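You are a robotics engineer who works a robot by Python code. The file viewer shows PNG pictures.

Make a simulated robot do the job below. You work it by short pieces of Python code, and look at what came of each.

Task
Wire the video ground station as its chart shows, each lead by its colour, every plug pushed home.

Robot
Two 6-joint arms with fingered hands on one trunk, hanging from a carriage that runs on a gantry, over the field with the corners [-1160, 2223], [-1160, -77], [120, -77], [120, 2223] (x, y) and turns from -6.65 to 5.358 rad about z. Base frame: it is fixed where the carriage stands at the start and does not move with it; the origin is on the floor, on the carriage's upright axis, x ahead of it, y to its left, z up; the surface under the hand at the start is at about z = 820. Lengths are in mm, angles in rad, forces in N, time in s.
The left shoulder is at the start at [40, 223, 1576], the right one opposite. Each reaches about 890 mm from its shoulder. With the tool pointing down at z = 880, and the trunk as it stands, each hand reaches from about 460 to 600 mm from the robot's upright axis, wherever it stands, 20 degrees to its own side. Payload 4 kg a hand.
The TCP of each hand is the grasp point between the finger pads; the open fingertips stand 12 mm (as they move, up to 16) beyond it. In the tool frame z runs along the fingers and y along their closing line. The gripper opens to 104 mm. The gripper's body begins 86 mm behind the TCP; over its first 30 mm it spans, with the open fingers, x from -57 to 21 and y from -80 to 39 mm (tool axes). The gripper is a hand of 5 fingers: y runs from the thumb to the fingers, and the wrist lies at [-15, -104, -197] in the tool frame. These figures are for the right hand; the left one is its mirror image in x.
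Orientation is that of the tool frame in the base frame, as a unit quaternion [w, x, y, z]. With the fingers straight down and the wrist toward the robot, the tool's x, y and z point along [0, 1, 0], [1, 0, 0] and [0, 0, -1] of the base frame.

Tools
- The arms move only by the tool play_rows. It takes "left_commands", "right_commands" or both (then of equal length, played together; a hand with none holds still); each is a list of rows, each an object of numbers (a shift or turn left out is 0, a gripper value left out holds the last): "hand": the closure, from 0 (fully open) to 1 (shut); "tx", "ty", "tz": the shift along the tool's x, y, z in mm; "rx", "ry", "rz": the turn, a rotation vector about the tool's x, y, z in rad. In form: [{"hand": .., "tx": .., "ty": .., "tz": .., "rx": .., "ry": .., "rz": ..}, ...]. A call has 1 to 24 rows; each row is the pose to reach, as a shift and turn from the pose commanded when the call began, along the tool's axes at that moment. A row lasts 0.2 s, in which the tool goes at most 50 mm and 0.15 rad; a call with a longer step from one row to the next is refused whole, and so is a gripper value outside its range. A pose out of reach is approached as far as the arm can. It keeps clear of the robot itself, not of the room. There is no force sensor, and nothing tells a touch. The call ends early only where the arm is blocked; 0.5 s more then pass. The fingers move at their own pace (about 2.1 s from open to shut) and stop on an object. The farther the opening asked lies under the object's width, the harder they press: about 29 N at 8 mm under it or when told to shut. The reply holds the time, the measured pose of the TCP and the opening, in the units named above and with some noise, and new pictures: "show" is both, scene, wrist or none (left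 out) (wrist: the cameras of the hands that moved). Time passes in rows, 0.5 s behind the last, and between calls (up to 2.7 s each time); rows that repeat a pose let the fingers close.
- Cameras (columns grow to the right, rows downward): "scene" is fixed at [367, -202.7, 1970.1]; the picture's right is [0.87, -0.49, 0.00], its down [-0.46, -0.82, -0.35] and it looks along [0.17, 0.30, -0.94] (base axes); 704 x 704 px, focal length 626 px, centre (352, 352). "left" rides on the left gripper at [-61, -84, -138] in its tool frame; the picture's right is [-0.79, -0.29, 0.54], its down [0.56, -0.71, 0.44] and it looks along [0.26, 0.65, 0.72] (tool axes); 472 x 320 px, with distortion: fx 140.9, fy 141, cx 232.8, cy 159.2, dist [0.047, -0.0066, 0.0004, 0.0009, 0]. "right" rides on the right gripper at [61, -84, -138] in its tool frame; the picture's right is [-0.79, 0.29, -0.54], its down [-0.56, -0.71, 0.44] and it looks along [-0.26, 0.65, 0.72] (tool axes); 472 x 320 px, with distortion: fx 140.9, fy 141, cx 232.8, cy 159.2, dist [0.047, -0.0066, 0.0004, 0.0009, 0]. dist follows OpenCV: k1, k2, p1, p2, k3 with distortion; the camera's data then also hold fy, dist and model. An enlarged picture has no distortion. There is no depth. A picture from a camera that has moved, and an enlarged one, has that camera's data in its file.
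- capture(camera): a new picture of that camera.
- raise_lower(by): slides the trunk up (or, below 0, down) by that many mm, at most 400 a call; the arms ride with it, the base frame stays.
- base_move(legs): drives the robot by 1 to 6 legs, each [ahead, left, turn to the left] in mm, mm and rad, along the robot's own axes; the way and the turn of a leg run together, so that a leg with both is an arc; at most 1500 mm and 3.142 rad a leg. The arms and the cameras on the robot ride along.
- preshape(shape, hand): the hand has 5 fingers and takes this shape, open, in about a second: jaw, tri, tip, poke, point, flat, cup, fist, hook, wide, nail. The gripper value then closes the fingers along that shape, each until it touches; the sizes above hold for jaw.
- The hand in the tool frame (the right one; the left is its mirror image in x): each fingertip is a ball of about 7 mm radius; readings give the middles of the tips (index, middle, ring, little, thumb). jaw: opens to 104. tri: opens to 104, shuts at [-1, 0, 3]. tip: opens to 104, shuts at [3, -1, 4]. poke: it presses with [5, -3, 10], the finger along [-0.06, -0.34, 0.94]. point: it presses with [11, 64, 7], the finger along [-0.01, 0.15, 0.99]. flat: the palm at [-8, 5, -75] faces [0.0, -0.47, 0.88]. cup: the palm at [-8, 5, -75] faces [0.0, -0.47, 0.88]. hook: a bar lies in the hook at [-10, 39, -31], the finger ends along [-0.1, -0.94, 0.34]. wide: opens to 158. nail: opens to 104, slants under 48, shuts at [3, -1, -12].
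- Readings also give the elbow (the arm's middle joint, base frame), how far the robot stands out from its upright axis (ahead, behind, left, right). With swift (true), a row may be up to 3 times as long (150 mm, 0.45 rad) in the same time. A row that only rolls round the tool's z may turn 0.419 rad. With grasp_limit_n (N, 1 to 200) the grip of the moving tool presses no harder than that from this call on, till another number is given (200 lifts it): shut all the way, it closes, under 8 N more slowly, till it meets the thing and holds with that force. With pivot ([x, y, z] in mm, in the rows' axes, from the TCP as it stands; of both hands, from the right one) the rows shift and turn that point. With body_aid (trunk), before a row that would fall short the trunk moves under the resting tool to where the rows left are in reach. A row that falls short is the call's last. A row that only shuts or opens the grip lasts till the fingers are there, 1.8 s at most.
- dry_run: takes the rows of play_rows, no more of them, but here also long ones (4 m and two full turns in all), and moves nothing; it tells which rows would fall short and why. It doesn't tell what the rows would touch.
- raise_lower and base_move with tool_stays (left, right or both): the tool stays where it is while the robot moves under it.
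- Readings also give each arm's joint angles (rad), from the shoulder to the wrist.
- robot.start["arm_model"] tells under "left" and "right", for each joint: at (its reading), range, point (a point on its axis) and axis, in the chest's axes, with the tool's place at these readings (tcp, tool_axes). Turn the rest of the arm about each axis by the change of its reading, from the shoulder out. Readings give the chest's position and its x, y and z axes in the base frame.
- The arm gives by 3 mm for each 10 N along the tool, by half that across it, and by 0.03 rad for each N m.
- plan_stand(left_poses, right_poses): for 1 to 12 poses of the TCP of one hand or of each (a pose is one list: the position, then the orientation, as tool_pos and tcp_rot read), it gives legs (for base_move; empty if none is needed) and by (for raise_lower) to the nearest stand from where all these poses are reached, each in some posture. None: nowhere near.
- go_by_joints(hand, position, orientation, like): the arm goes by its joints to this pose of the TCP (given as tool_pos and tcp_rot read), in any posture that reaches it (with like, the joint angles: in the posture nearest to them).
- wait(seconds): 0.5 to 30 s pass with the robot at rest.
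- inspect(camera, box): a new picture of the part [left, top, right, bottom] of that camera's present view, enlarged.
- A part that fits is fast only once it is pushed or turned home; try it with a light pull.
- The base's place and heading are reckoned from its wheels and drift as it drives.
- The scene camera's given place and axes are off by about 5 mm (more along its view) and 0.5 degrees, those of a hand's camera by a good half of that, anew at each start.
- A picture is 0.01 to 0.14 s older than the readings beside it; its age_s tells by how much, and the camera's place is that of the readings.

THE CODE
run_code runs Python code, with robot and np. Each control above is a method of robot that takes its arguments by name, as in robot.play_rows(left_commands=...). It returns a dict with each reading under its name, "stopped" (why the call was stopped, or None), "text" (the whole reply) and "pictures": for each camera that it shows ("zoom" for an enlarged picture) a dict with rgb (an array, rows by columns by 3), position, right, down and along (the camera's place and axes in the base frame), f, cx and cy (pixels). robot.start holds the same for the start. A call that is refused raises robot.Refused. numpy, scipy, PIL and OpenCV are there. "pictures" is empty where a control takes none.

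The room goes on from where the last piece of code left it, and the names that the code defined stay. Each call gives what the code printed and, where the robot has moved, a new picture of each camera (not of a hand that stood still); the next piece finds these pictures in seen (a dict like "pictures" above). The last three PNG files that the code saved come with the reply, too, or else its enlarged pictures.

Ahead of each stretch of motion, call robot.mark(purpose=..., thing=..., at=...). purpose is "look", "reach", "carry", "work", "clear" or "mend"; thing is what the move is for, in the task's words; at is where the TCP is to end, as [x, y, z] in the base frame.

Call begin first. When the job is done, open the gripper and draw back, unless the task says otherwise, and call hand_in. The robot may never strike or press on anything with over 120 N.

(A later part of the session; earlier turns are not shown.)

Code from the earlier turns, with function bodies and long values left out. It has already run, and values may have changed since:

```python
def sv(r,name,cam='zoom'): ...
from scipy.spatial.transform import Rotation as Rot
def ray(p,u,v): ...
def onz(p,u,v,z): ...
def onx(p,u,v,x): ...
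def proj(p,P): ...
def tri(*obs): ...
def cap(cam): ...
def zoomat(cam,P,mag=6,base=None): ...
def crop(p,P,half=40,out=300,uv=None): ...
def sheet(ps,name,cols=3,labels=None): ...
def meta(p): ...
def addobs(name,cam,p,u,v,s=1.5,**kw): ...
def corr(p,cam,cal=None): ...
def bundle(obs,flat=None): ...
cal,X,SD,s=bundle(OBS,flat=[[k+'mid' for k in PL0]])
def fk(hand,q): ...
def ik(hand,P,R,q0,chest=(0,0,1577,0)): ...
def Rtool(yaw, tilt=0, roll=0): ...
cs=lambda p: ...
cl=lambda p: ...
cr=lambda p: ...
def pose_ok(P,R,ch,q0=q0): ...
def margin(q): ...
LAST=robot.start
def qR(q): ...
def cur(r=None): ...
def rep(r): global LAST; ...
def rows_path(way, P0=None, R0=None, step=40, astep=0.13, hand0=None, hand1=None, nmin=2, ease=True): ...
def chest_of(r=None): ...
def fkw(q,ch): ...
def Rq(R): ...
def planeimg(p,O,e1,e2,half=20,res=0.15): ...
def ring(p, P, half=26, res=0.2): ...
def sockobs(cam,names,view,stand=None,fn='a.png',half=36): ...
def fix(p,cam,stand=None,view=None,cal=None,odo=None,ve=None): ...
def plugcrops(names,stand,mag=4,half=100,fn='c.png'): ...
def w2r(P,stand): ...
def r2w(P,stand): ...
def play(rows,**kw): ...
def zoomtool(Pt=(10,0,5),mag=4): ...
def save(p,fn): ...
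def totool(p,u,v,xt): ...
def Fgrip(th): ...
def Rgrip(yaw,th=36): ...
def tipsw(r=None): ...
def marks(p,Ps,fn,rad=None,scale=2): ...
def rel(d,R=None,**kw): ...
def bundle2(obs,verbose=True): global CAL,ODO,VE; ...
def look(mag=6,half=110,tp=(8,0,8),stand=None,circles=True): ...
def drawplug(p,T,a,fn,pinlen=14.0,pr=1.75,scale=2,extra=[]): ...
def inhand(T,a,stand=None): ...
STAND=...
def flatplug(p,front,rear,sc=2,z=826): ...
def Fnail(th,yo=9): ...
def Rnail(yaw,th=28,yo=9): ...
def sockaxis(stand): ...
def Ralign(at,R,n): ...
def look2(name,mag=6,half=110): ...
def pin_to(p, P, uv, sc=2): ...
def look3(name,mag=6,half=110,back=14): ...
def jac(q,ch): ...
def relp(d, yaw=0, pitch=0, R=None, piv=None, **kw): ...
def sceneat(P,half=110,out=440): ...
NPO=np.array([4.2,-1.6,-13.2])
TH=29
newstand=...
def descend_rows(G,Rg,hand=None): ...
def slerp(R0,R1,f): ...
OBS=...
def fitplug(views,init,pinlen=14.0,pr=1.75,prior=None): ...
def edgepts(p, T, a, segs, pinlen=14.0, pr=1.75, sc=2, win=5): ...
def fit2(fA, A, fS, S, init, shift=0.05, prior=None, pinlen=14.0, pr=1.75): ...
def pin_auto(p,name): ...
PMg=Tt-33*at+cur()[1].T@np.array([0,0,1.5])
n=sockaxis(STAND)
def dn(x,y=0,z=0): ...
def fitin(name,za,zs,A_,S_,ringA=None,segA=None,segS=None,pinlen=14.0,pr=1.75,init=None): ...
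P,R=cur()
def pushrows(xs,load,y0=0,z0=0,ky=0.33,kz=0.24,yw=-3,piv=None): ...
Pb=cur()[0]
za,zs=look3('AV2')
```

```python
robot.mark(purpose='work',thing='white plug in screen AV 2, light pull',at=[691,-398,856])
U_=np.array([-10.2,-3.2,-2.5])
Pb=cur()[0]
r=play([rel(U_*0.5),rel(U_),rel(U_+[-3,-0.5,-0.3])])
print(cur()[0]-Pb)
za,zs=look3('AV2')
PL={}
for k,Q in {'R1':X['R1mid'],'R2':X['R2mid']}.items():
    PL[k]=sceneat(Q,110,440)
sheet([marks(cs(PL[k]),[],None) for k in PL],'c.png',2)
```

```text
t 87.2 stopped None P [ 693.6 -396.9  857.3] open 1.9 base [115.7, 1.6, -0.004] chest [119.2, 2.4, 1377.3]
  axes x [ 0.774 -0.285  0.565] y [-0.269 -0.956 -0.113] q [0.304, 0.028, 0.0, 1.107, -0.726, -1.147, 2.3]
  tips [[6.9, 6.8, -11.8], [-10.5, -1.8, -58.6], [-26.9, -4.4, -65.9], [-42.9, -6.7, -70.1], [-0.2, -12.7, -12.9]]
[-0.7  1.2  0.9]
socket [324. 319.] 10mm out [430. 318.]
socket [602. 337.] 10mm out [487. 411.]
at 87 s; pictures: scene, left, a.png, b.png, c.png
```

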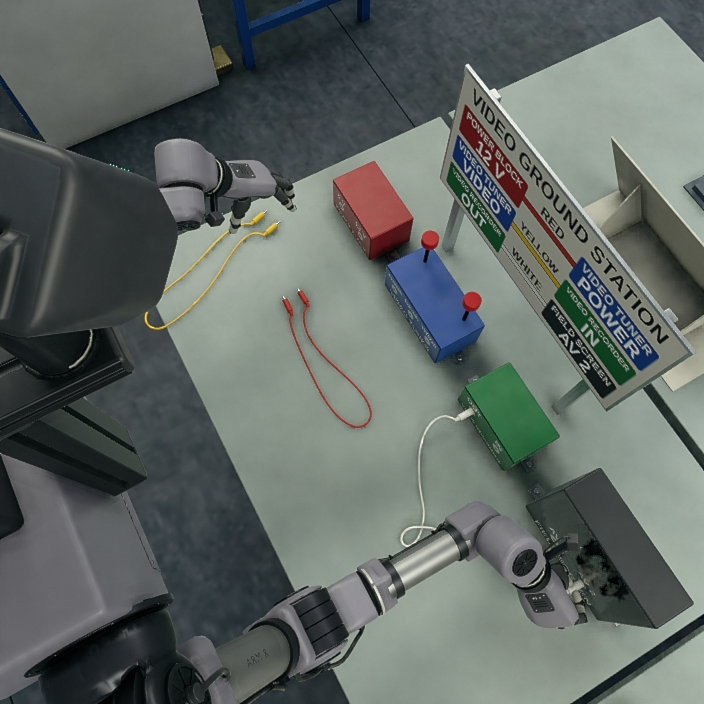

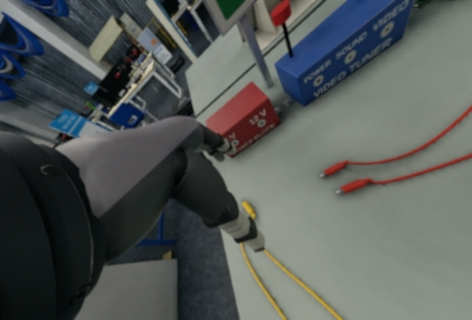

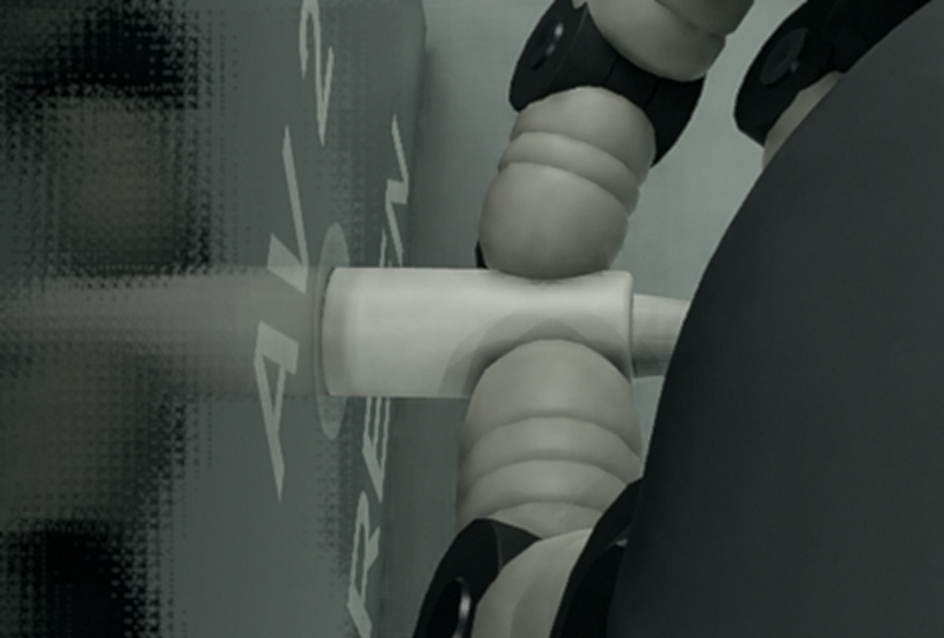

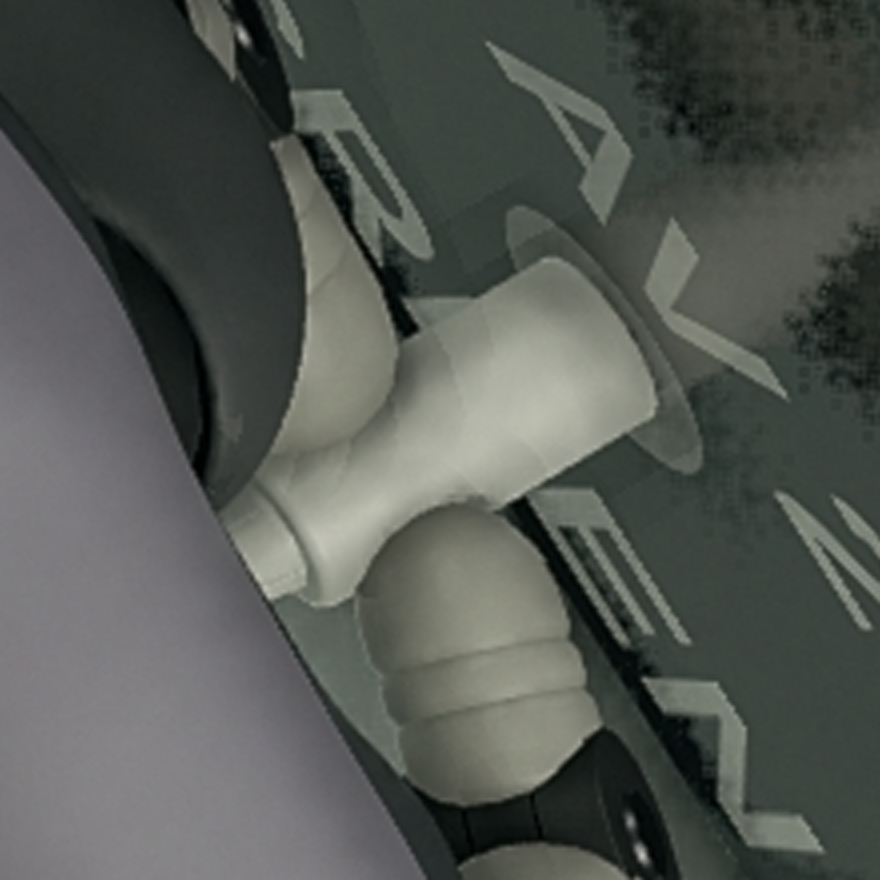

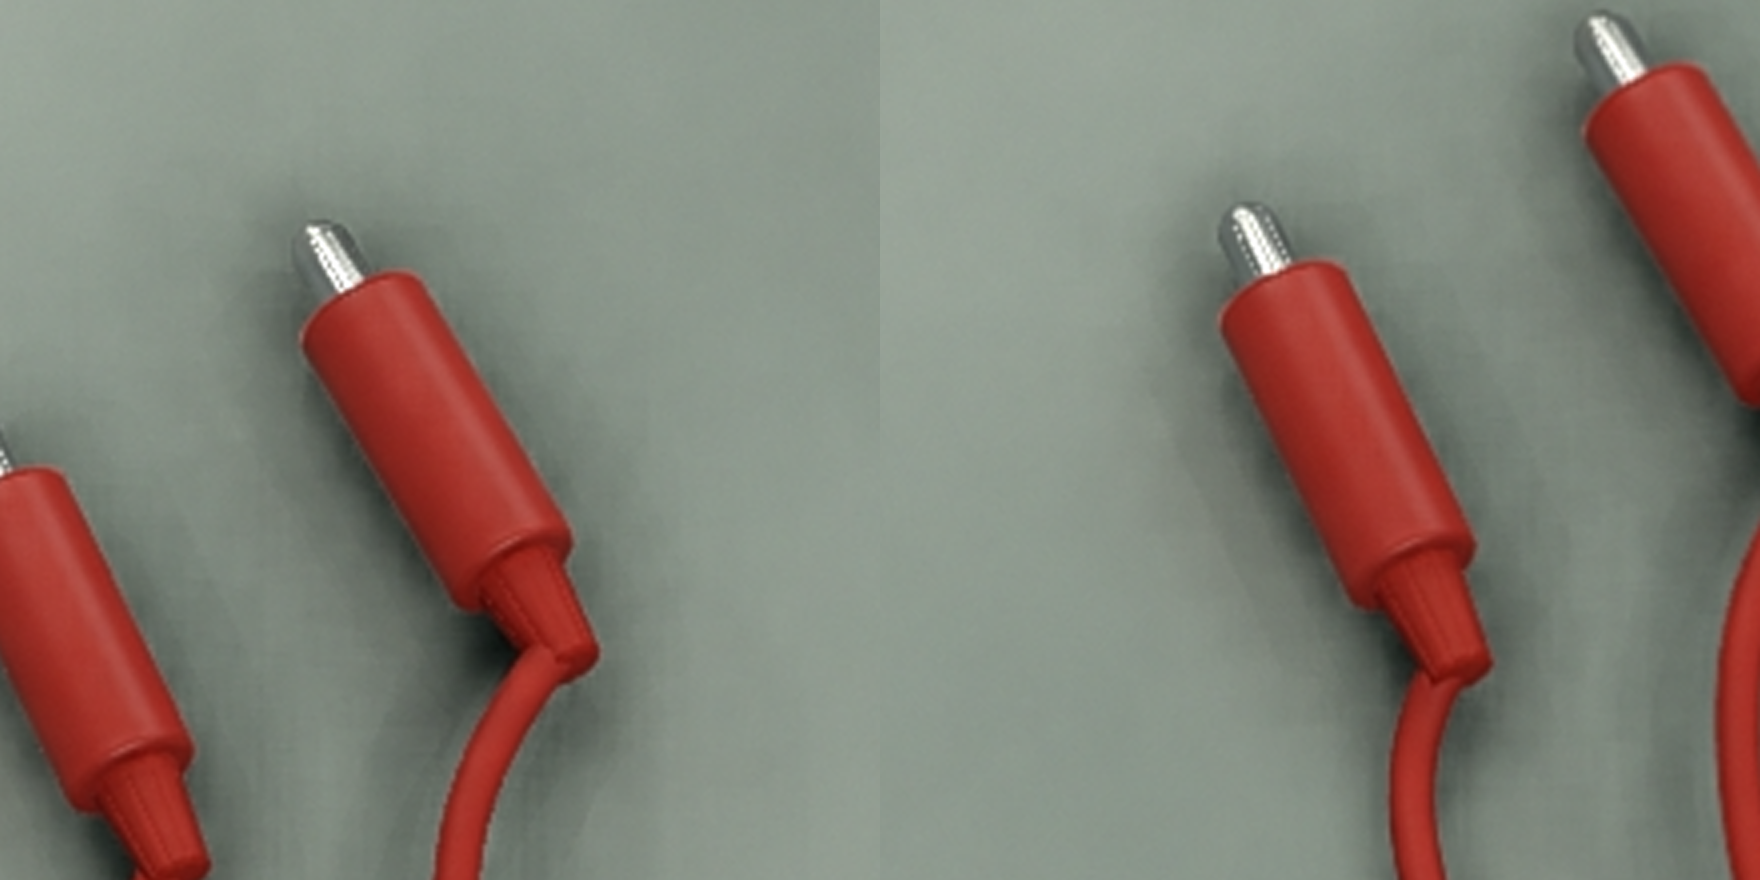

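```python
M1,y1=flatplug(cs(PL['R1']),(361,308),(514,576));M2,y2=flatplug(cs(PL['R2']),(404,296),(534,575))
NAIL={22.5:np.array([[7.1,16.5,-12.2],[0.6,-19.4,-13.7]])}
def note_nail():
    NAIL[LAST['right_opening']]=np.array(LAST['right_fingertips'])[[0,4]]
YO=15;Rg=Rnail(y2,TH,YO)
robot.mark(purpose='clear',thing='white plug in screen AV 2',at=[620,-395,925])
P,R=cur();C0=P+[-2.2,-1.5,-1.0]
hw=1-22/104
rows=[rel([1.5,0.8,0.5],hand=hw)]+rows_path([(C0+[-3,0,22],R),(C0+[-40,0,58],slerp(R,Rg,0.12))],P0=C0,R0=R,step=22,astep=0.13)
rows[-2]['hand']=1-31/104
r=play(rows,grasp_limit_n=200);note_nail()
zO=sceneat(X['AV2']-[14,0,0]);marks(cs(zO),[],'b.png')
DY=695
hov=w2r(M2,STAND)+[-10,-DY-6,85]-Rg@np.array([4,-1,0])
rows=rows_path([(hov,Rg)],step=30,astep=0.135,hand1=1-38/104)
print(len(rows),robot.dry_run(right_commands=rows)['text'])
```

```text
mid [549.8 314.1 826. ] yaw 89.5 len 28.7
mid [513.8 312.8 826. ] yaw 85.6 len 28.3
t 88.8 stopped None P [ 650.8 -398.4  916.1] open 30.4 base [115.5, 1.5, -0.004] chest [116.5, 1.1, 1378.9]
  axes x [ 0.821 -0.134  0.554] y [-0.091 -0.99  -0.103] q [0.124, 0.075, 0.0, 1.552, -0.569, -1.248, 1.965]
  tips [[8.0, 21.2, -11.9], [-9.7, -4.3, -46.4], [-26.1, -7.8, -56.7], [-42.6, -10.0, -62.7], [-0.5, -23.0, -13.0]]
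12 every row is in reach
right fingertips at the last pose, as now bent (base frame): [[522.0, -396.0, 920.0], [491.0, -420.0, 945.0], [481.0, -436.0, 946.0], [474.0, -451.0, 944.0], [478.0, -389.0, 922.0]]
at 89 s; pictures: scene, right, b.png
```

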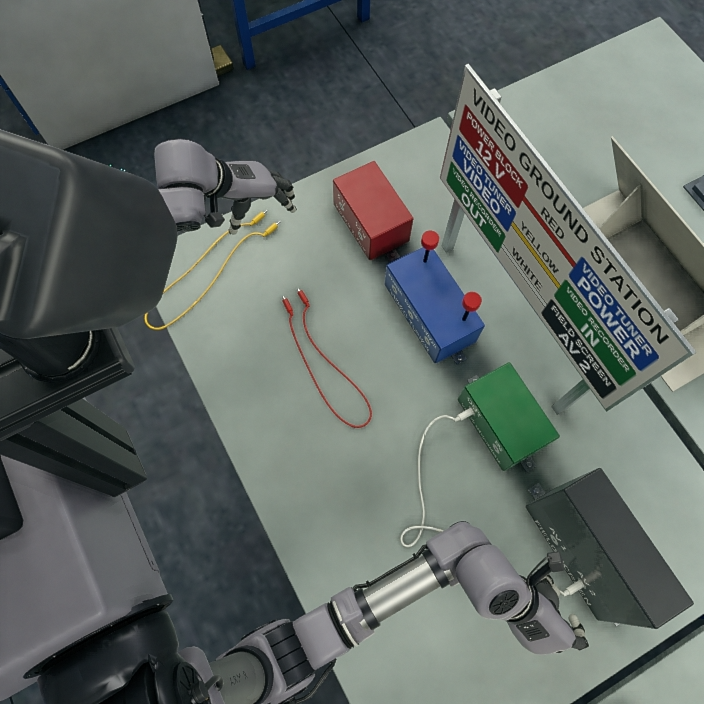

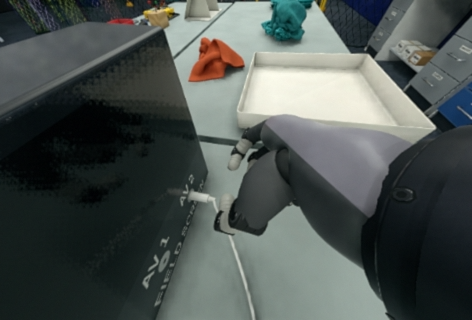

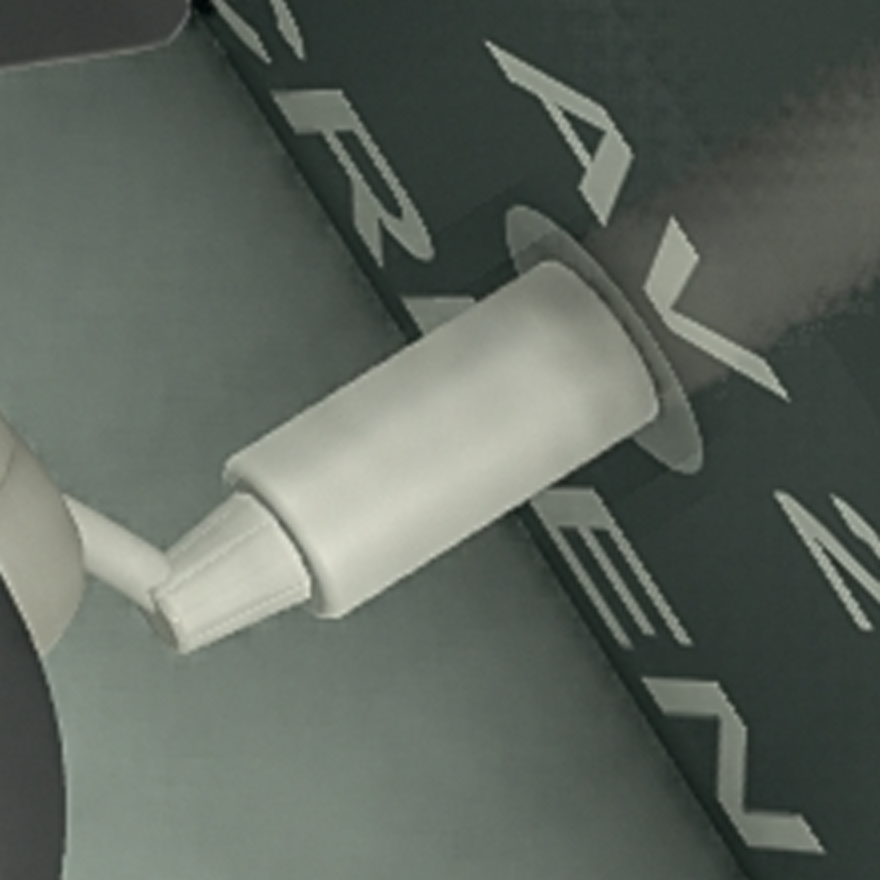

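```python
TH=26;Rg=Rnail(y2,TH,YO)
G2=M2-6*np.array([np.cos(np.radians(y2)),np.sin(np.radians(y2)),0])
hov=w2r(G2,STAND)+[-26,-DY,85]-Rg@np.array([4,-1,0])
robot.mark(purpose='reach',thing='red lead, first plug',at=[float(G2[0]),float(G2[1]),815])
rows=rows_path([(hov,Rg)],step=30,astep=0.135,hand1=1-60/104)
dr=robot.dry_run(right_commands=rows)['text'];print(dr)
if 'every row' in dr:
    r=play(rows);note_nail()
    r=rep(robot.base_move(legs=[[2,DY,0]]))
    newstand('A3')
    OBS+=sockobs('right',['5V','12V','POWER','SOUND'],'A3a','A3')
```

```text
every row is in reach
right fingertips at the last pose, as now bent (base frame): [[506.0, -395.0, 920.0], [474.0, -418.0, 946.0], [465.0, -434.0, 948.0], [457.0, -449.0, 947.0], [462.0, -389.0, 922.0]]
t 91.7 stopped None P [ 484.1 -389.6  908. ] open 59.7 base [115.5, 1.5, -0.004] chest [116.5, 1.3, 1378.9]
  axes x [0.323 0.845 0.426] y [ 0.944 -0.318 -0.087] q [-0.574, 0.867, 0.0, 2.046, 0.588, -0.653, 0.935]
  tips [[9.2, 36.5, -4.6], [-9.7, -4.3, -46.4], [-26.6, -7.4, -54.9], [-42.6, -10.0, -62.7], [-0.2, -37.7, -4.8]]
t 95.6 stopped None P [483.8 307.3 907.6] open 59.7 base [119.1, 700.9, -0.001] chest [117.1, 698.8, 1377.7]
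  axes x [0.325 0.845 0.425] y [ 0.944 -0.319 -0.087] q [-0.574, 0.869, 0.0, 2.046, 0.588, -0.653, 0.937]
  tips [[9.2, 36.5, -4.6], [-9.7, -4.3, -46.4], [-26.6, -7.4, -54.9], [-42.6, -10.0, -62.7], [-0.2, -37.7, -4.8]]
5V [ 0.   1.8 -1.2] [10.18, 10.28]
12V [ 0.   1.5 -1.3] [10.19, 10.28]
POWER [ 0.   1.  -1.5] [10.17, 10.19]
SOUND [  0.   -6.9 -27.7] [25.19, 12.54]
at 96 s; pictures: scene, right, left, a.png
```

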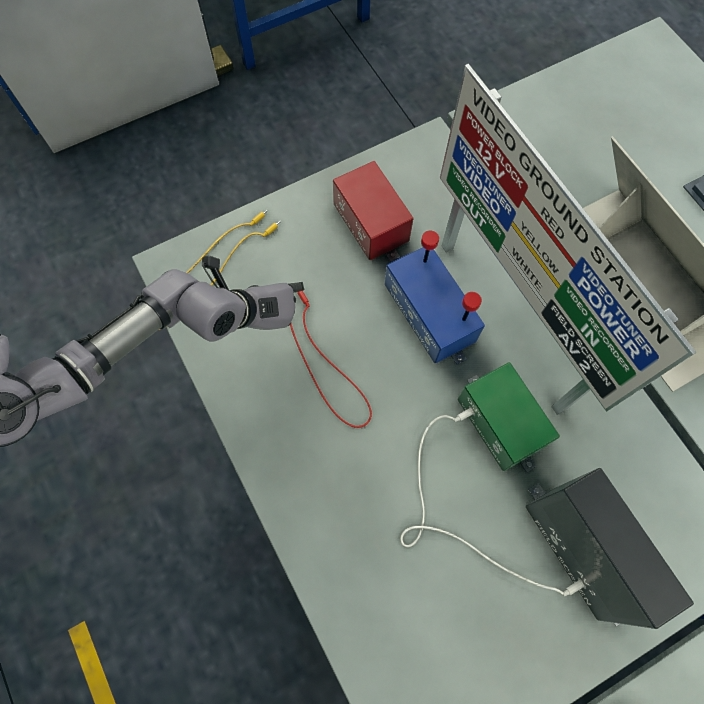

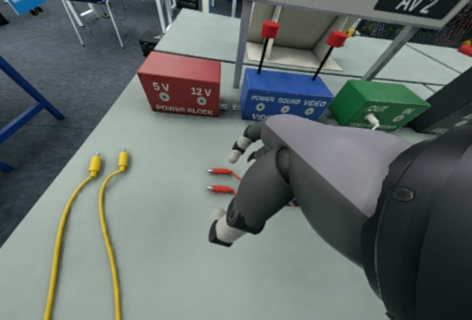

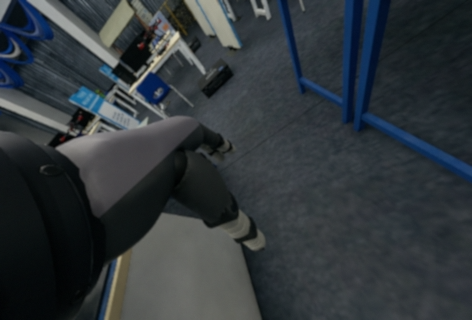

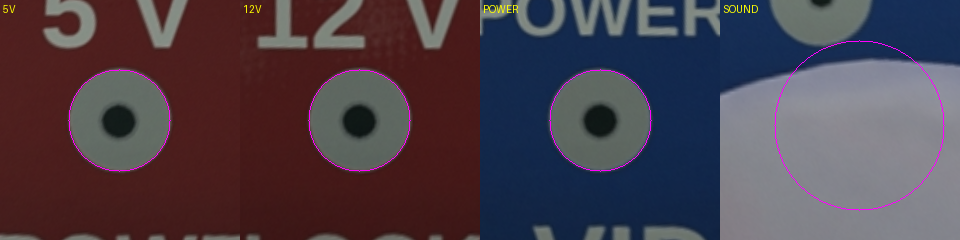

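```python
s=bundle2(OBS)
M1,y1=flatplug(cs(PL['R1']),(361,310),(513,575));M2,y2=flatplug(cs(PL['R2']),(404,297),(533,574))
u2=lambda y:np.array([np.cos(np.radians(y)),np.sin(np.radians(y)),0])
RP=dict(pinlen=9.5,pr=2.75)
b=fix(cap('right'),'right',STAND);za=zoomat('right',(M1+M2)/2,6,b);fA=fix(za,'right',STAND,'A3a')
drawplug(fA,M2+20.75*u2(y2),u2(y2),'a.png',**RP);drawplug(fA,M1+20.75*u2(y1),u2(y1),'b.png',**RP)
```

```text
rms 0.4 bad [] tool [-0.3  0.2  0.7  0.3  1.2  0.2 -0.9 -0.4]
CAL {'scene': array([  1.6,   0.9, -13.7,  -2.7,   3.7,  -5.6]), 'left': array([-3. ,  2.8, -1.7, -2. , -0.6, -0.1]), 'right': array([ 3.6,  3.8,  0.1, -1.1,  0.1,  5.5])} sd right [0.4 0.5 0.6 1.2 2.1 2.5]
ODO {'A1': array([-0.9, -2. , -0. ]), 'A2': array([ 1.7, -0.4, -1.4]), 'A3': array([ 0.4, -1.6,  1.8]), 'B1': array([-1.7, -2.4, -0.9]), 'C1': array([-0. ,  0.8, -7. ])}
mid [549.7 314.1 826. ] yaw 89.6 len 28.4
mid [513.8 312.9 826. ] yaw 85.6 len 28.1
at 96 s; pictures: a.png, b.png
```

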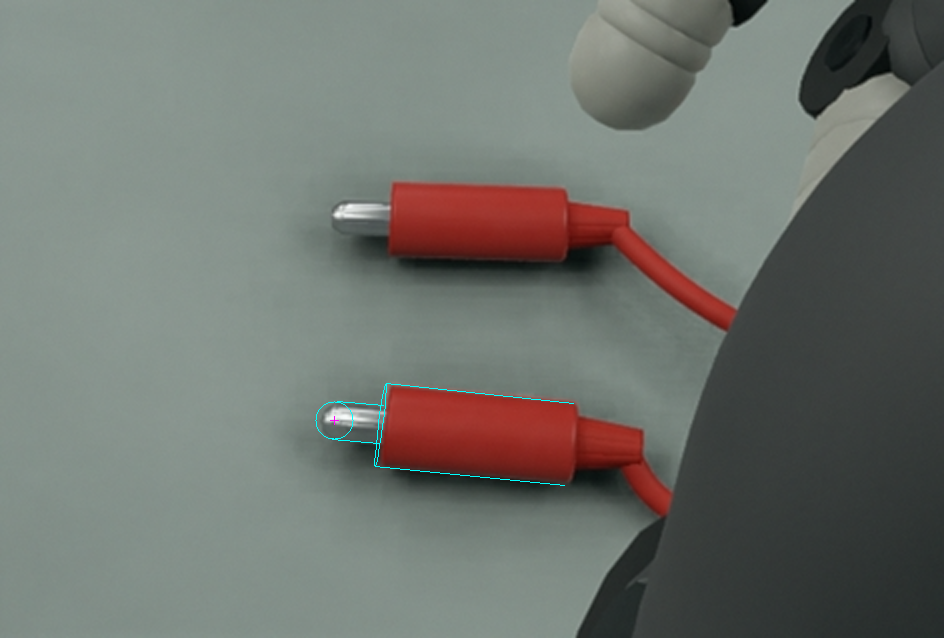

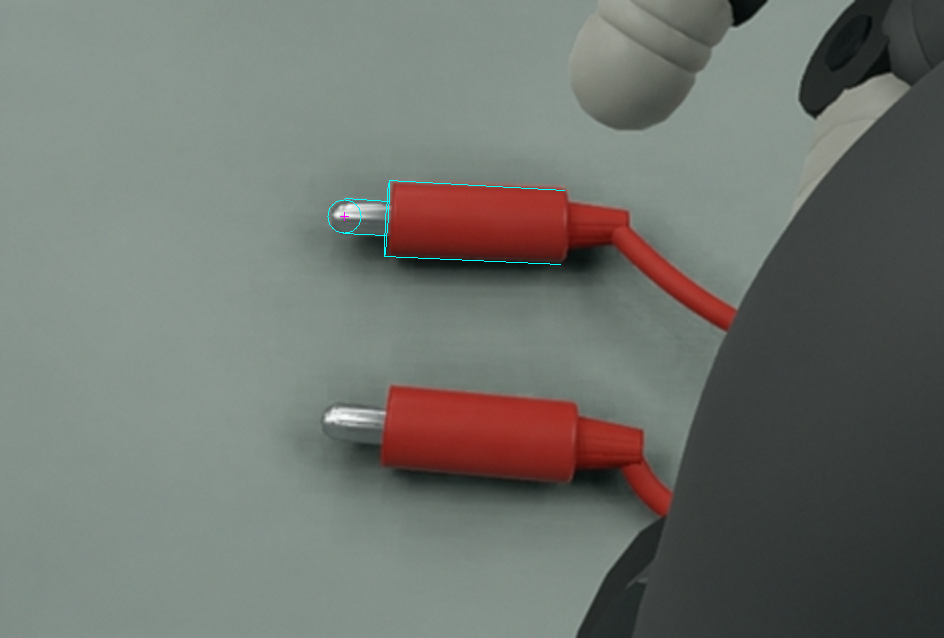

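```python
WS=[22,30,48,60,72]
IDX=np.array([[7.1,16.3,-12.2],[8,21,-11.9],[8.7,30.3,-12],[9.2,36.6,-4.6],[9.7,42.7,3.3]])
THB=np.array([[0.6,-19.2,-13.7],[-0.5,-22.8,-13],[-0.3,-32,-13],[-0.2,-37.8,-4.8],[0,-44,2.5]])
ip=lambda A,w:np.array([np.interp(w,WS,A[:,i]) for i in range(3)])
def absrow(P,R,P0,R0,**kw):
    t=R0.T@(np.array(P)-P0);rv=Rot.from_matrix(R0.T@R).as_rotvec()
    return dict(tx=float(t[0]),ty=float(t[1]),tz=float(t[2]),rx=float(rv[0]),ry=float(rv[1]),rz=float(rv[2]),**kw)
def nudge_rows(M,yaw,Rg,gap,back=6.0):
    P0,R0=cur();ax=u2(yaw);rt=np.array([ax[1],-ax[0],0]);Mr=w2r(M,STAND);Mr[2]=820
    def at_(u,al,h,w):
        return Mr+u*rt+al*ax+[0,0,h]-Rg@ip(IDX,w)
    h0=(P0+R0@ip(IDX,60))[2]-820;g=gap/2-0.5
    seq=[(g,-3,h0-22,68),(g,-3,42,72),(g,-3,23,72),(g,-3,13,72),(g+3,-3,10.8,72),(g+10,-3,10.8,72),(35.5,-3,10.8,72),(33,-4,14,64),(28,-5,15,56),(24,-back,15,48),(21,-back,14.5,39),(19.5,-back,13.5,30)]
    rows=[absrow(at_(*s_),Rg,P0,R0,hand=1-s_[3]/104) for s_ in seq]
    G=Mr-back*ax
    rows+=[absrow(G+[0,0,h]-Rg@NPO,Rg,P0,R0,hand=1-22/104) for h in (10.5,6.5,5.3)]
    return rows
Rg=Rnail(y2,TH,YO)
rows=nudge_rows(M2,y2,Rg,36)
dr=robot.dry_run(right_commands=rows)['text'];print(dr)
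if 'every row' in dr:
    r=play(rows)
    print(tipsw()[[0,4]])
    za,zs=look(4,150,(8,3,-8))
```

```text
every row is in reach
right fingertips at the last pose, as now bent (base frame): [[550.0, 304.0, 816.0], [504.0, 282.0, 850.0], [496.0, 266.0, 851.0], [487.0, 250.0, 851.0], [478.0, 319.0, 820.0]]
t 99.0 stopped None P [515.7 310.3 812.9] open 21.7 base [119.1, 701.3, -0.001] chest [117.4, 699.9, 1377.7]
  axes x [0.323 0.845 0.426] y [ 0.944 -0.318 -0.084] q [-0.305, 0.536, 0.0, 1.71, 0.682, -0.709, 0.476]
  tips [[6.7, 10.5, -15.1], [-10.4, -4.0, -48.1], [-25.9, -7.1, -56.1], [-41.5, -8.5, -62.0], [1.5, -16.6, -14.7]]
[[526.798 306.131 828.476]
 [499.557 310.538 828.172]]
at 99 s; pictures: scene, right, a.png, b.png
```

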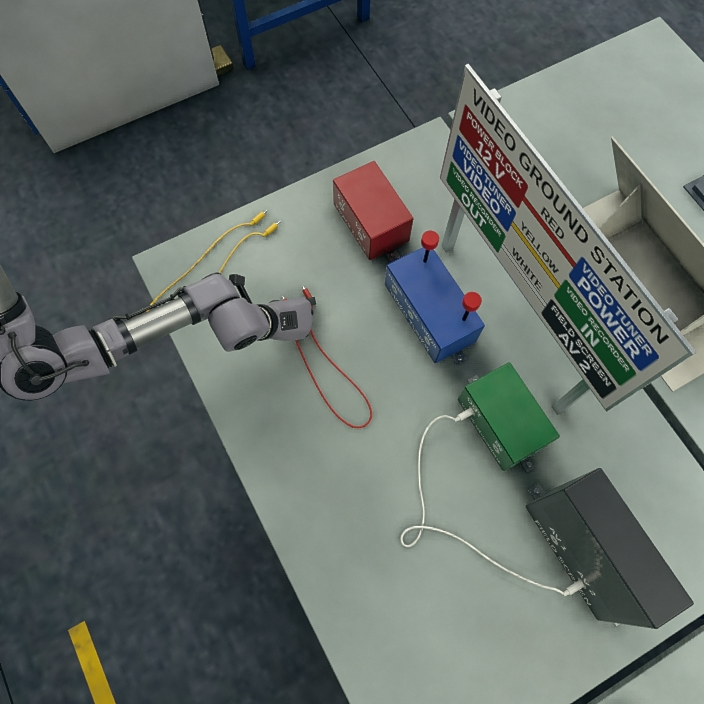

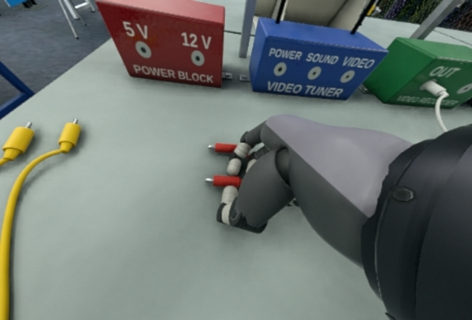

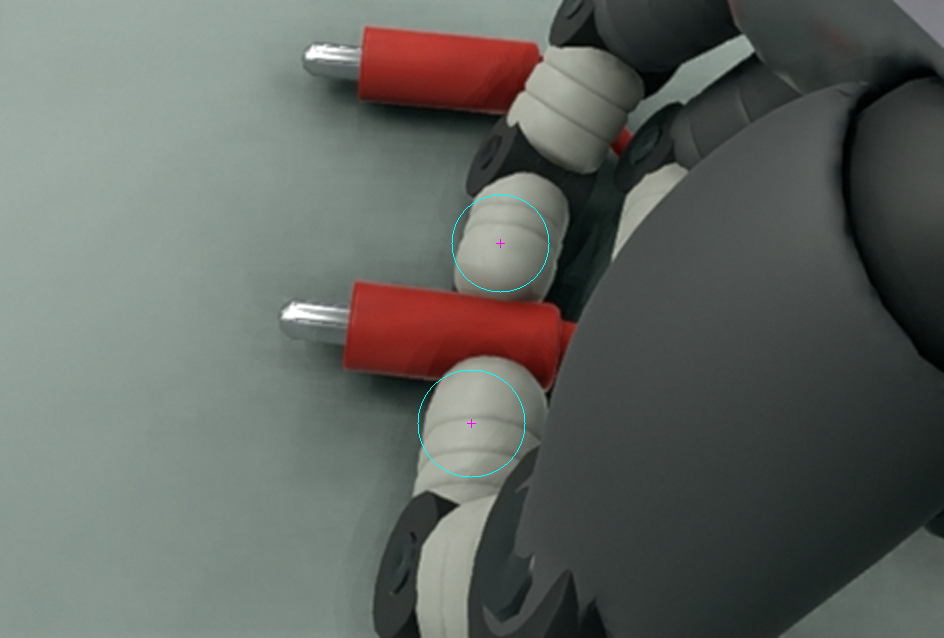

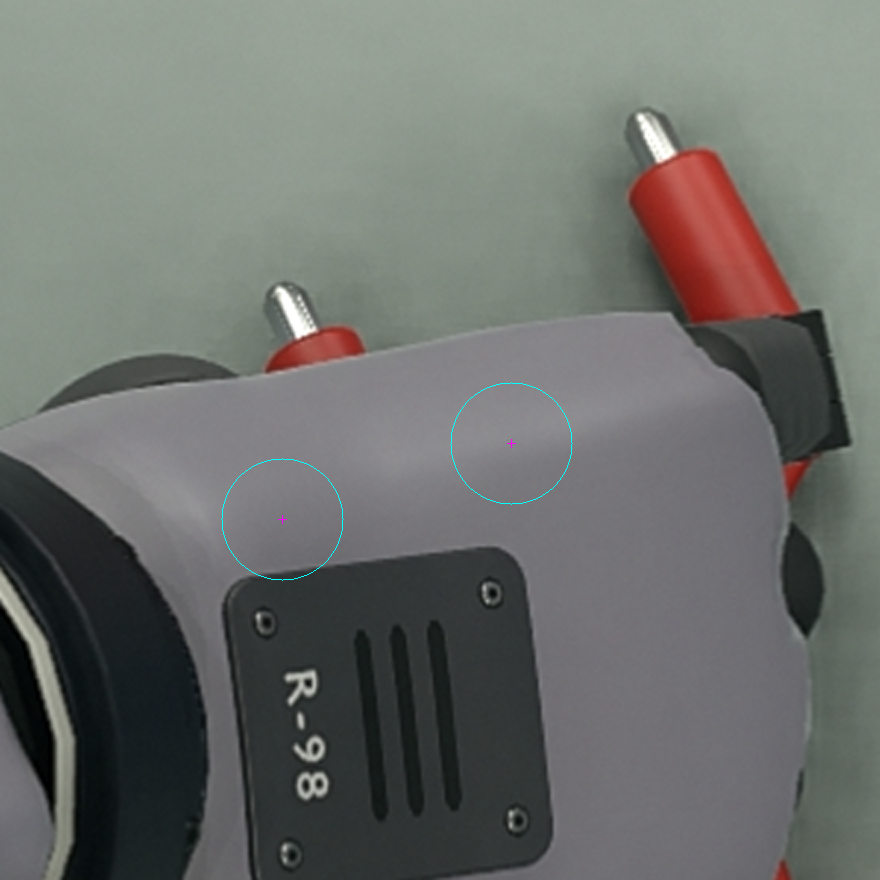

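```python
robot.mark(purpose='carry',thing='red lead, first plug',at=[515,310,850])
r=play([rel([0,0,0],hand=1.0)],grasp_limit_n=5)
r=play([rel([0,0,z]) for z in (5,13,21,30,40)])
za,zs=look(6,110,(10,-3,-8))
```

```text
t 100.1 stopped None P [516.3 310.1 815.7] open 17.6 base [119.1, 701.3, -0.001] chest [117.4, 699.7, 1377.8]
  axes x [0.323 0.845 0.426] y [ 0.944 -0.318 -0.084] q [-0.305, 0.536, 0.0, 1.712, 0.682, -0.709, 0.48]
  tips [[7.0, 13.0, -11.2], [-10.1, -4.3, -47.2], [-26.5, -7.2, -55.1], [-41.5, -8.5, -62.0], [1.0, -15.0, -13.0]]
t 101.6 stopped None P [514.5 309.7 852.1] open 6.3 base [119.1, 701.2, -0.001] chest [117.2, 699.8, 1377.8]
  axes x [0.325 0.844 0.427] y [ 0.944 -0.319 -0.089] q [-0.354, 0.614, 0.0, 1.838, 0.656, -0.752, 0.609]
  tips [[7.4, 7.3, -12.3], [-9.7, -4.6, -53.1], [-25.8, -5.8, -61.0], [-41.8, -8.8, -66.5], [0.2, -13.8, -12.5]]
at 102 s; pictures: scene, right, a.png, b.png
```

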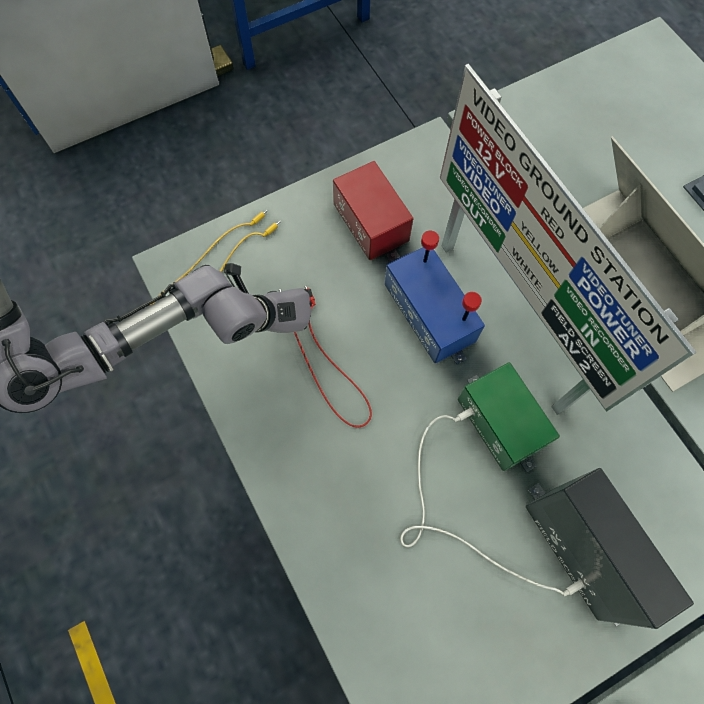

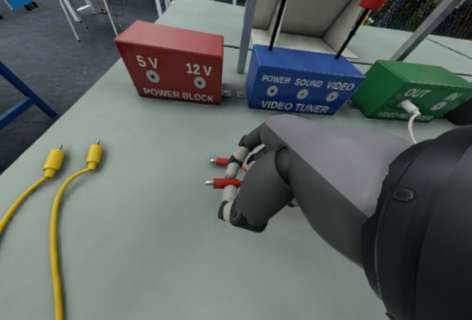

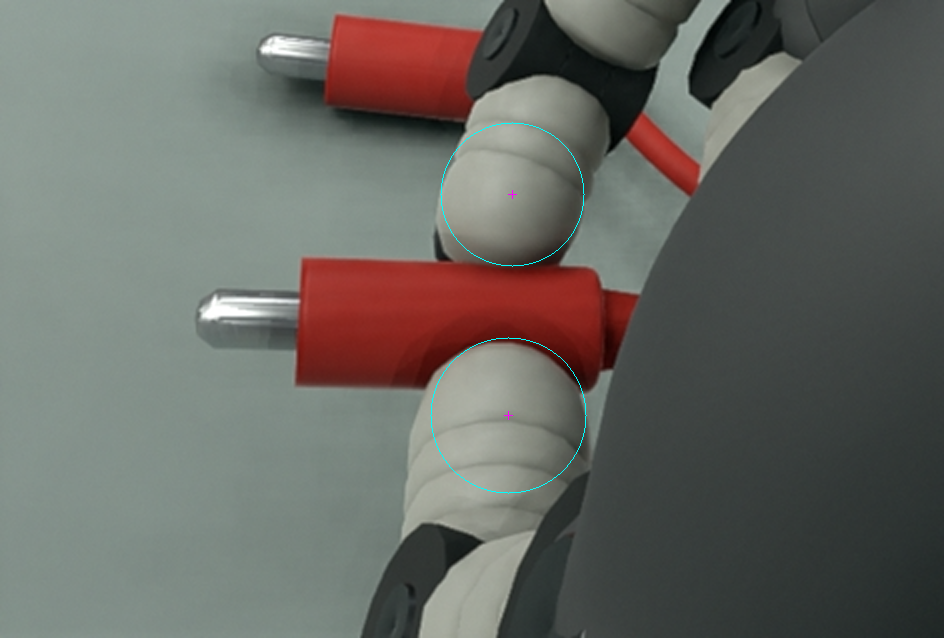

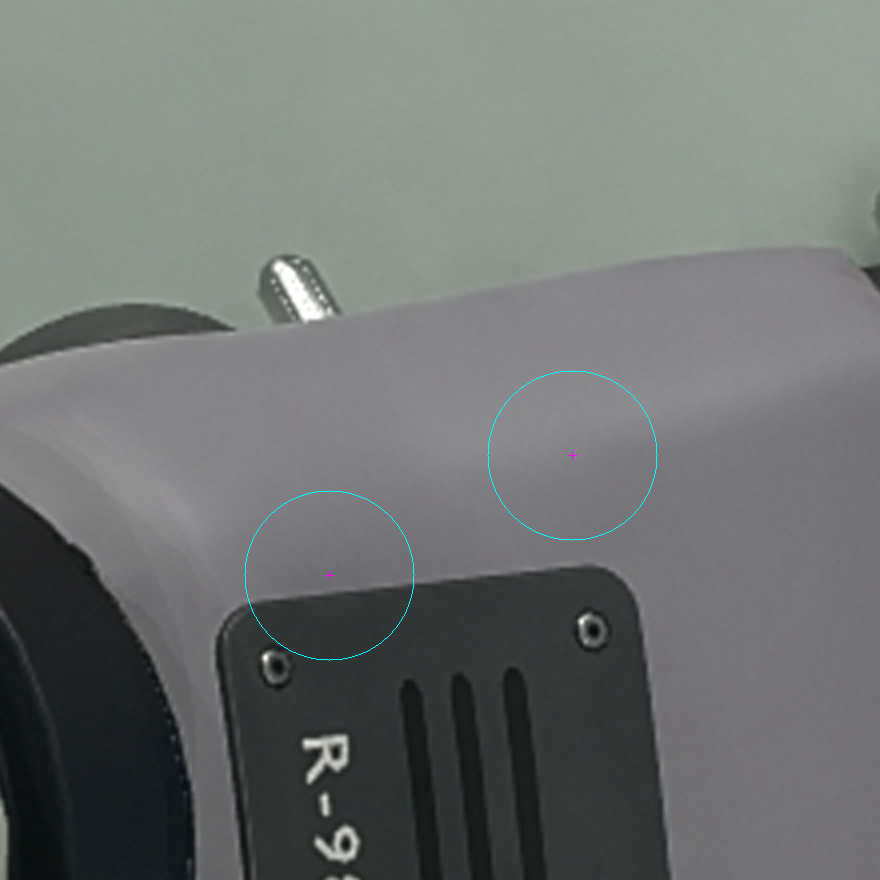

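```python
fA=fix(za,'right',STAND);fS=cs(zs);P,R=cur()
A_={'tip':[(226,318)],'rim':[(299,322)],'edge':[(305,258),(430,261),(580,267),(298,386),(420,388)]};S_={'tip':[(291,287)],'axis':[(318,320)]}
mid=r2w(tipsw()[[0,4]].mean(0),STAND)
T,a=fit2(fA,A_,fS,S_,[*(mid+25*u2(88)),np.radians(88),0],shift=0.5,**RP)
Tt,at=inhand(T,a);drawplug(fA,T,a,'c.png',**RP)
def to_socket(name,via=None,gap=10.5,force=12,thing='',level=True):
    global n
    n=sockaxis(STAND);P,R=cur();a=R@at
    Ri=Ralign(at,R,n) if level else Rot.from_euler('z',np.arctan2(n[1],n[0])-np.arctan2(a[1],a[0])).as_matrix()@R
    Sx=w2r(X[name],STAND)
    way=[(np.array(v[0],float),slerp(R,Ri,v[1])) for v in (via or [])]+[(Sx-38*n+[0,0,4]-Ri@Tt,Ri),(Sx-gap*n-Ri@Tt,Ri)]
    rows=rows_path(way,step=24,astep=0.135,hand1=1.0)
    dr=robot.dry_run(right_commands=rows)['text'];print(len(rows),dr)
    if 'every row' not in dr:return None
    robot.mark(purpose='carry',thing=thing,at=[float(v) for v in way[-1][0]])
    return play(rows,grasp_limit_n=force)
if abs(a[2])<0.15:
    r=to_socket('POWER',via=[([545,275,880],0.45)],gap=11,thing='red lead, first plug, to tuner POWER')
    if r: za,zs=look2('POWER')
```

```text
fit rms 0.1 tip [511.6 333.9 862. ] yaw,pitch [91.4  2.1] scene shift [0.  0.2] sd [0.3 0.2 0.6 1.  2. ]
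index behind tip 26.6 offset (world axes) [11.9  0.1  4.7]
thumb behind tip 25.6 offset (world axes) [-10.3  -0.4   3.6]
tool [ 24.1 -12.6   1.7] [ 0.851 -0.343  0.397]
15 every row is in reach
right fingertips at the last pose, as now bent (base frame): [[670.0, 212.0, 868.0], [643.0, 233.0, 900.0], [627.0, 241.0, 901.0], [612.0, 249.0, 901.0], [671.0, 236.0, 868.0]]
t 104.9 stopped None P [671.  221.8 855.6] open 5.0 base [119.1, 701.3, -0.001] chest [117.1, 700.0, 1377.8]
  axes x [ 0.854 -0.345  0.39 ] y [-0.344 -0.936 -0.076] q [0.396, 0.168, 0.0, 1.012, -0.529, -1.288, 2.138]
  tips [[6.2, 7.1, -11.4], [-9.1, -2.1, -58.4], [-26.9, -3.7, -65.3], [-43.4, -6.7, -70.5], [0.2, -12.6, -13.0]]
expect tip [404. 322.] socket [271. 311.]
expect tip [504. 409.] socket [630. 347.]
at 105 s; pictures: scene, right, c.png, a.png, b.png
```

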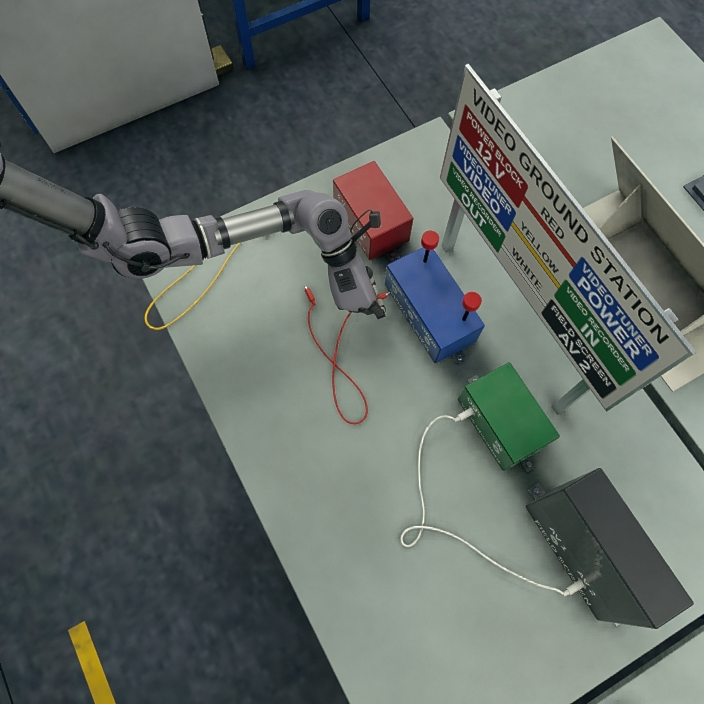

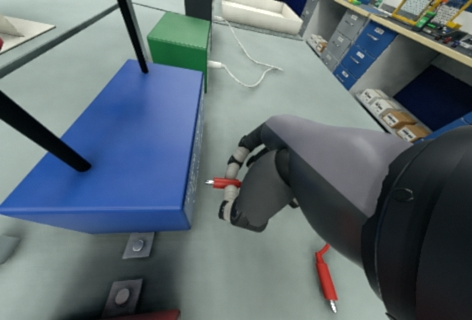

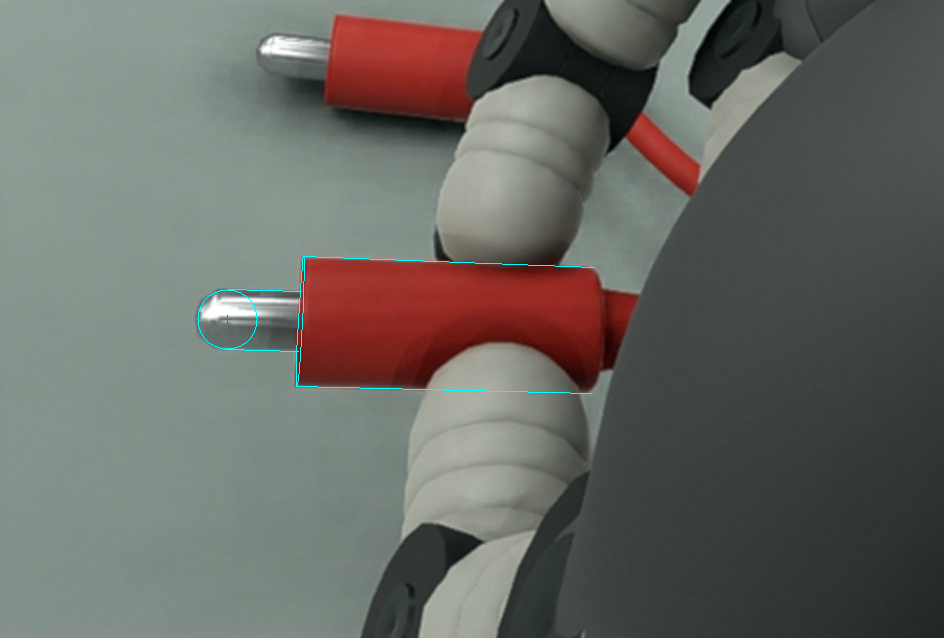

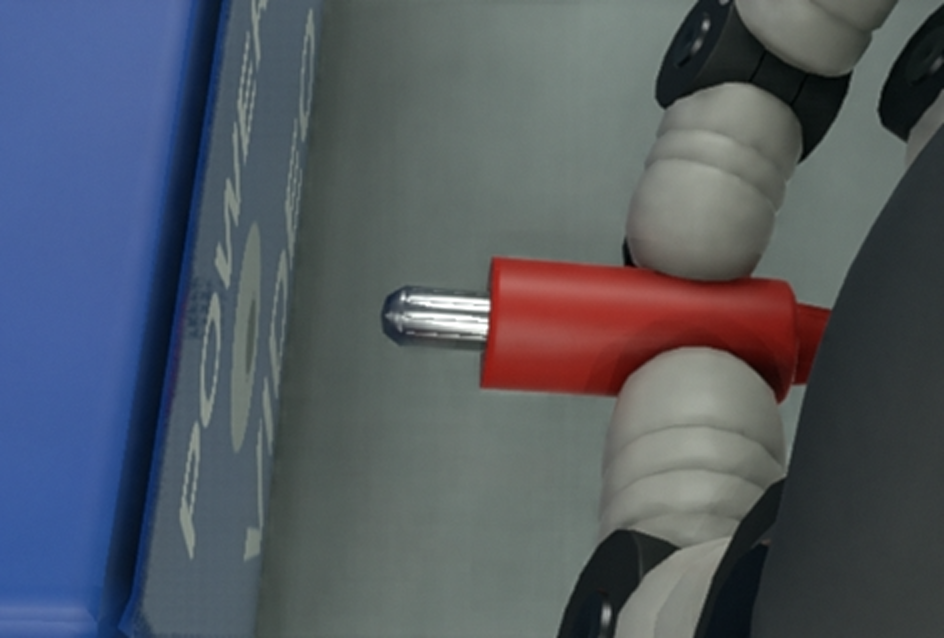

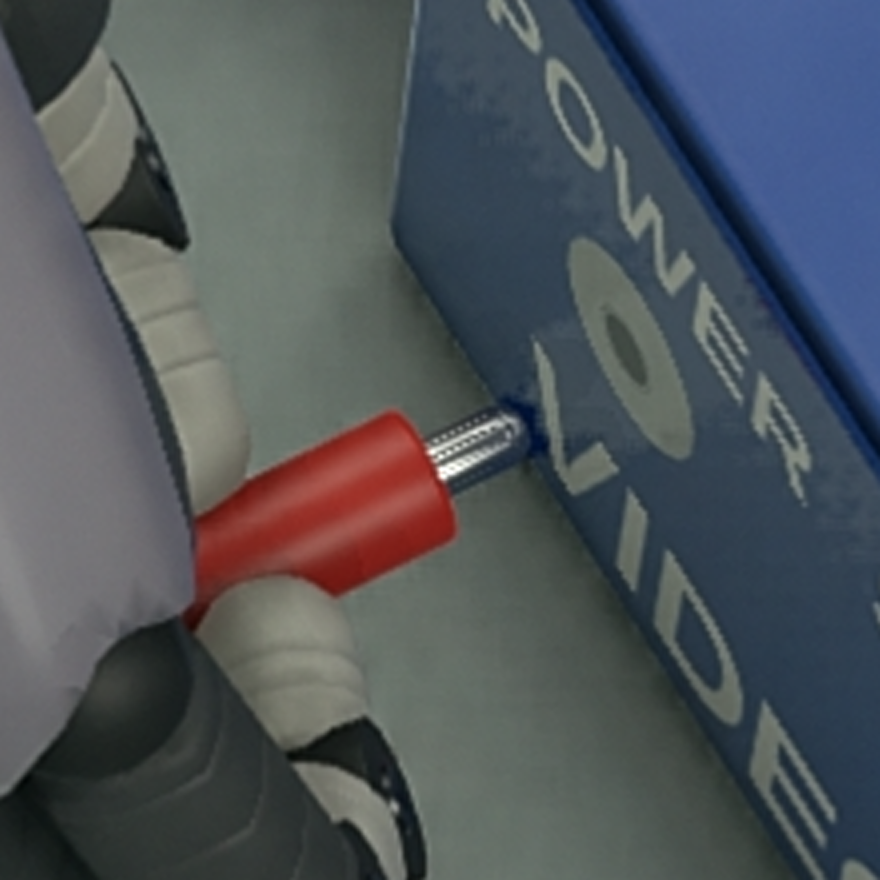

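```python
def fitpre(name,za,zs,A_,S_,ringA,segA=None,segS=None,**kw):
    fA=pin_to(fix(za,'right',STAND),X[name],ringA);fS,_=pin_auto(cs(zs),name)
    T,a=fit2(fA,A_,fS,S_,[*(X[name]-[10,0,0]),0,0],shift=2,**kw)
    A2=dict(A_);S2=dict(S_);pl=kw.get('pinlen',14.0);pr=kw.get('pr',1.75)
    if segA: A2['sub']=edgepts(fA,T,a,segA,pl,pr,win=3);A2.pop('edge',None)
    if segS: S2['sub']=edgepts(fS,T,a,segS,pl,pr,win=4);S2.pop('edge',None)
    if segA or segS: T,a=fit2(fA,A2,fS,S2,[*T,0,0],shift=1,**kw)
    print('tip - socket',(T-X[name]).round(2));h=inhand(T,a)
    drawplug(fA,T,a,'a.png',pl,pr);drawplug(fS,T,a,'b.png',pl,pr)
    return T,a,h
SA=[(-1,1,4),(-1,4,8),(-1,8,11),(1,1,4),(1,4,7),(1,7,10)];SS=[(-1,1,5),(-1,5,9),(-1,9,12),(1,1,5),(1,5,8),(1,8,10)]
T,a,h=fitpre('POWER',za,zs,{'tip':[(411,316)],'rim':[(488,322)],'edge':[(496,258),(620,266),(484,387),(610,395)]},{'tip':[(508,432)],'rim':[(439,470)],'edge':[(388,410),(255,477),(453,540),(345,594)]},(246,337),SA,SS,**RP)
```

```text
view shift [-2.02 -2.2   0.78]
ring at [630.3 348.3] [ 9.95 10.39]
view shift [0.01 0.09 0.04]
fit rms 0.24 tip [695.4 222.1 866. ] yaw,pitch [-1.4  1.8] scene shift [-0.1  0. ] sd [0.1 0.1 0.2 0.4 0.7]
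fit rms 0.28 tip [695.3 222.  865.9] yaw,pitch [-1.7  2.2] scene shift [-0.3  0.2] sd [0.1 0.1 0.2 0.3 0.6]
tip - socket [-14.31  -2.13   0.95]
index behind tip 24.2 offset (world axes) [-0.4 -9.6  3. ]
thumb behind tip 23.8 offset (world axes) [ 0.2 11.   3.6]
tool [23.4 -9.5 -0.5] [ 0.879 -0.316  0.358]
at 105 s; pictures: a.png, b.png
```

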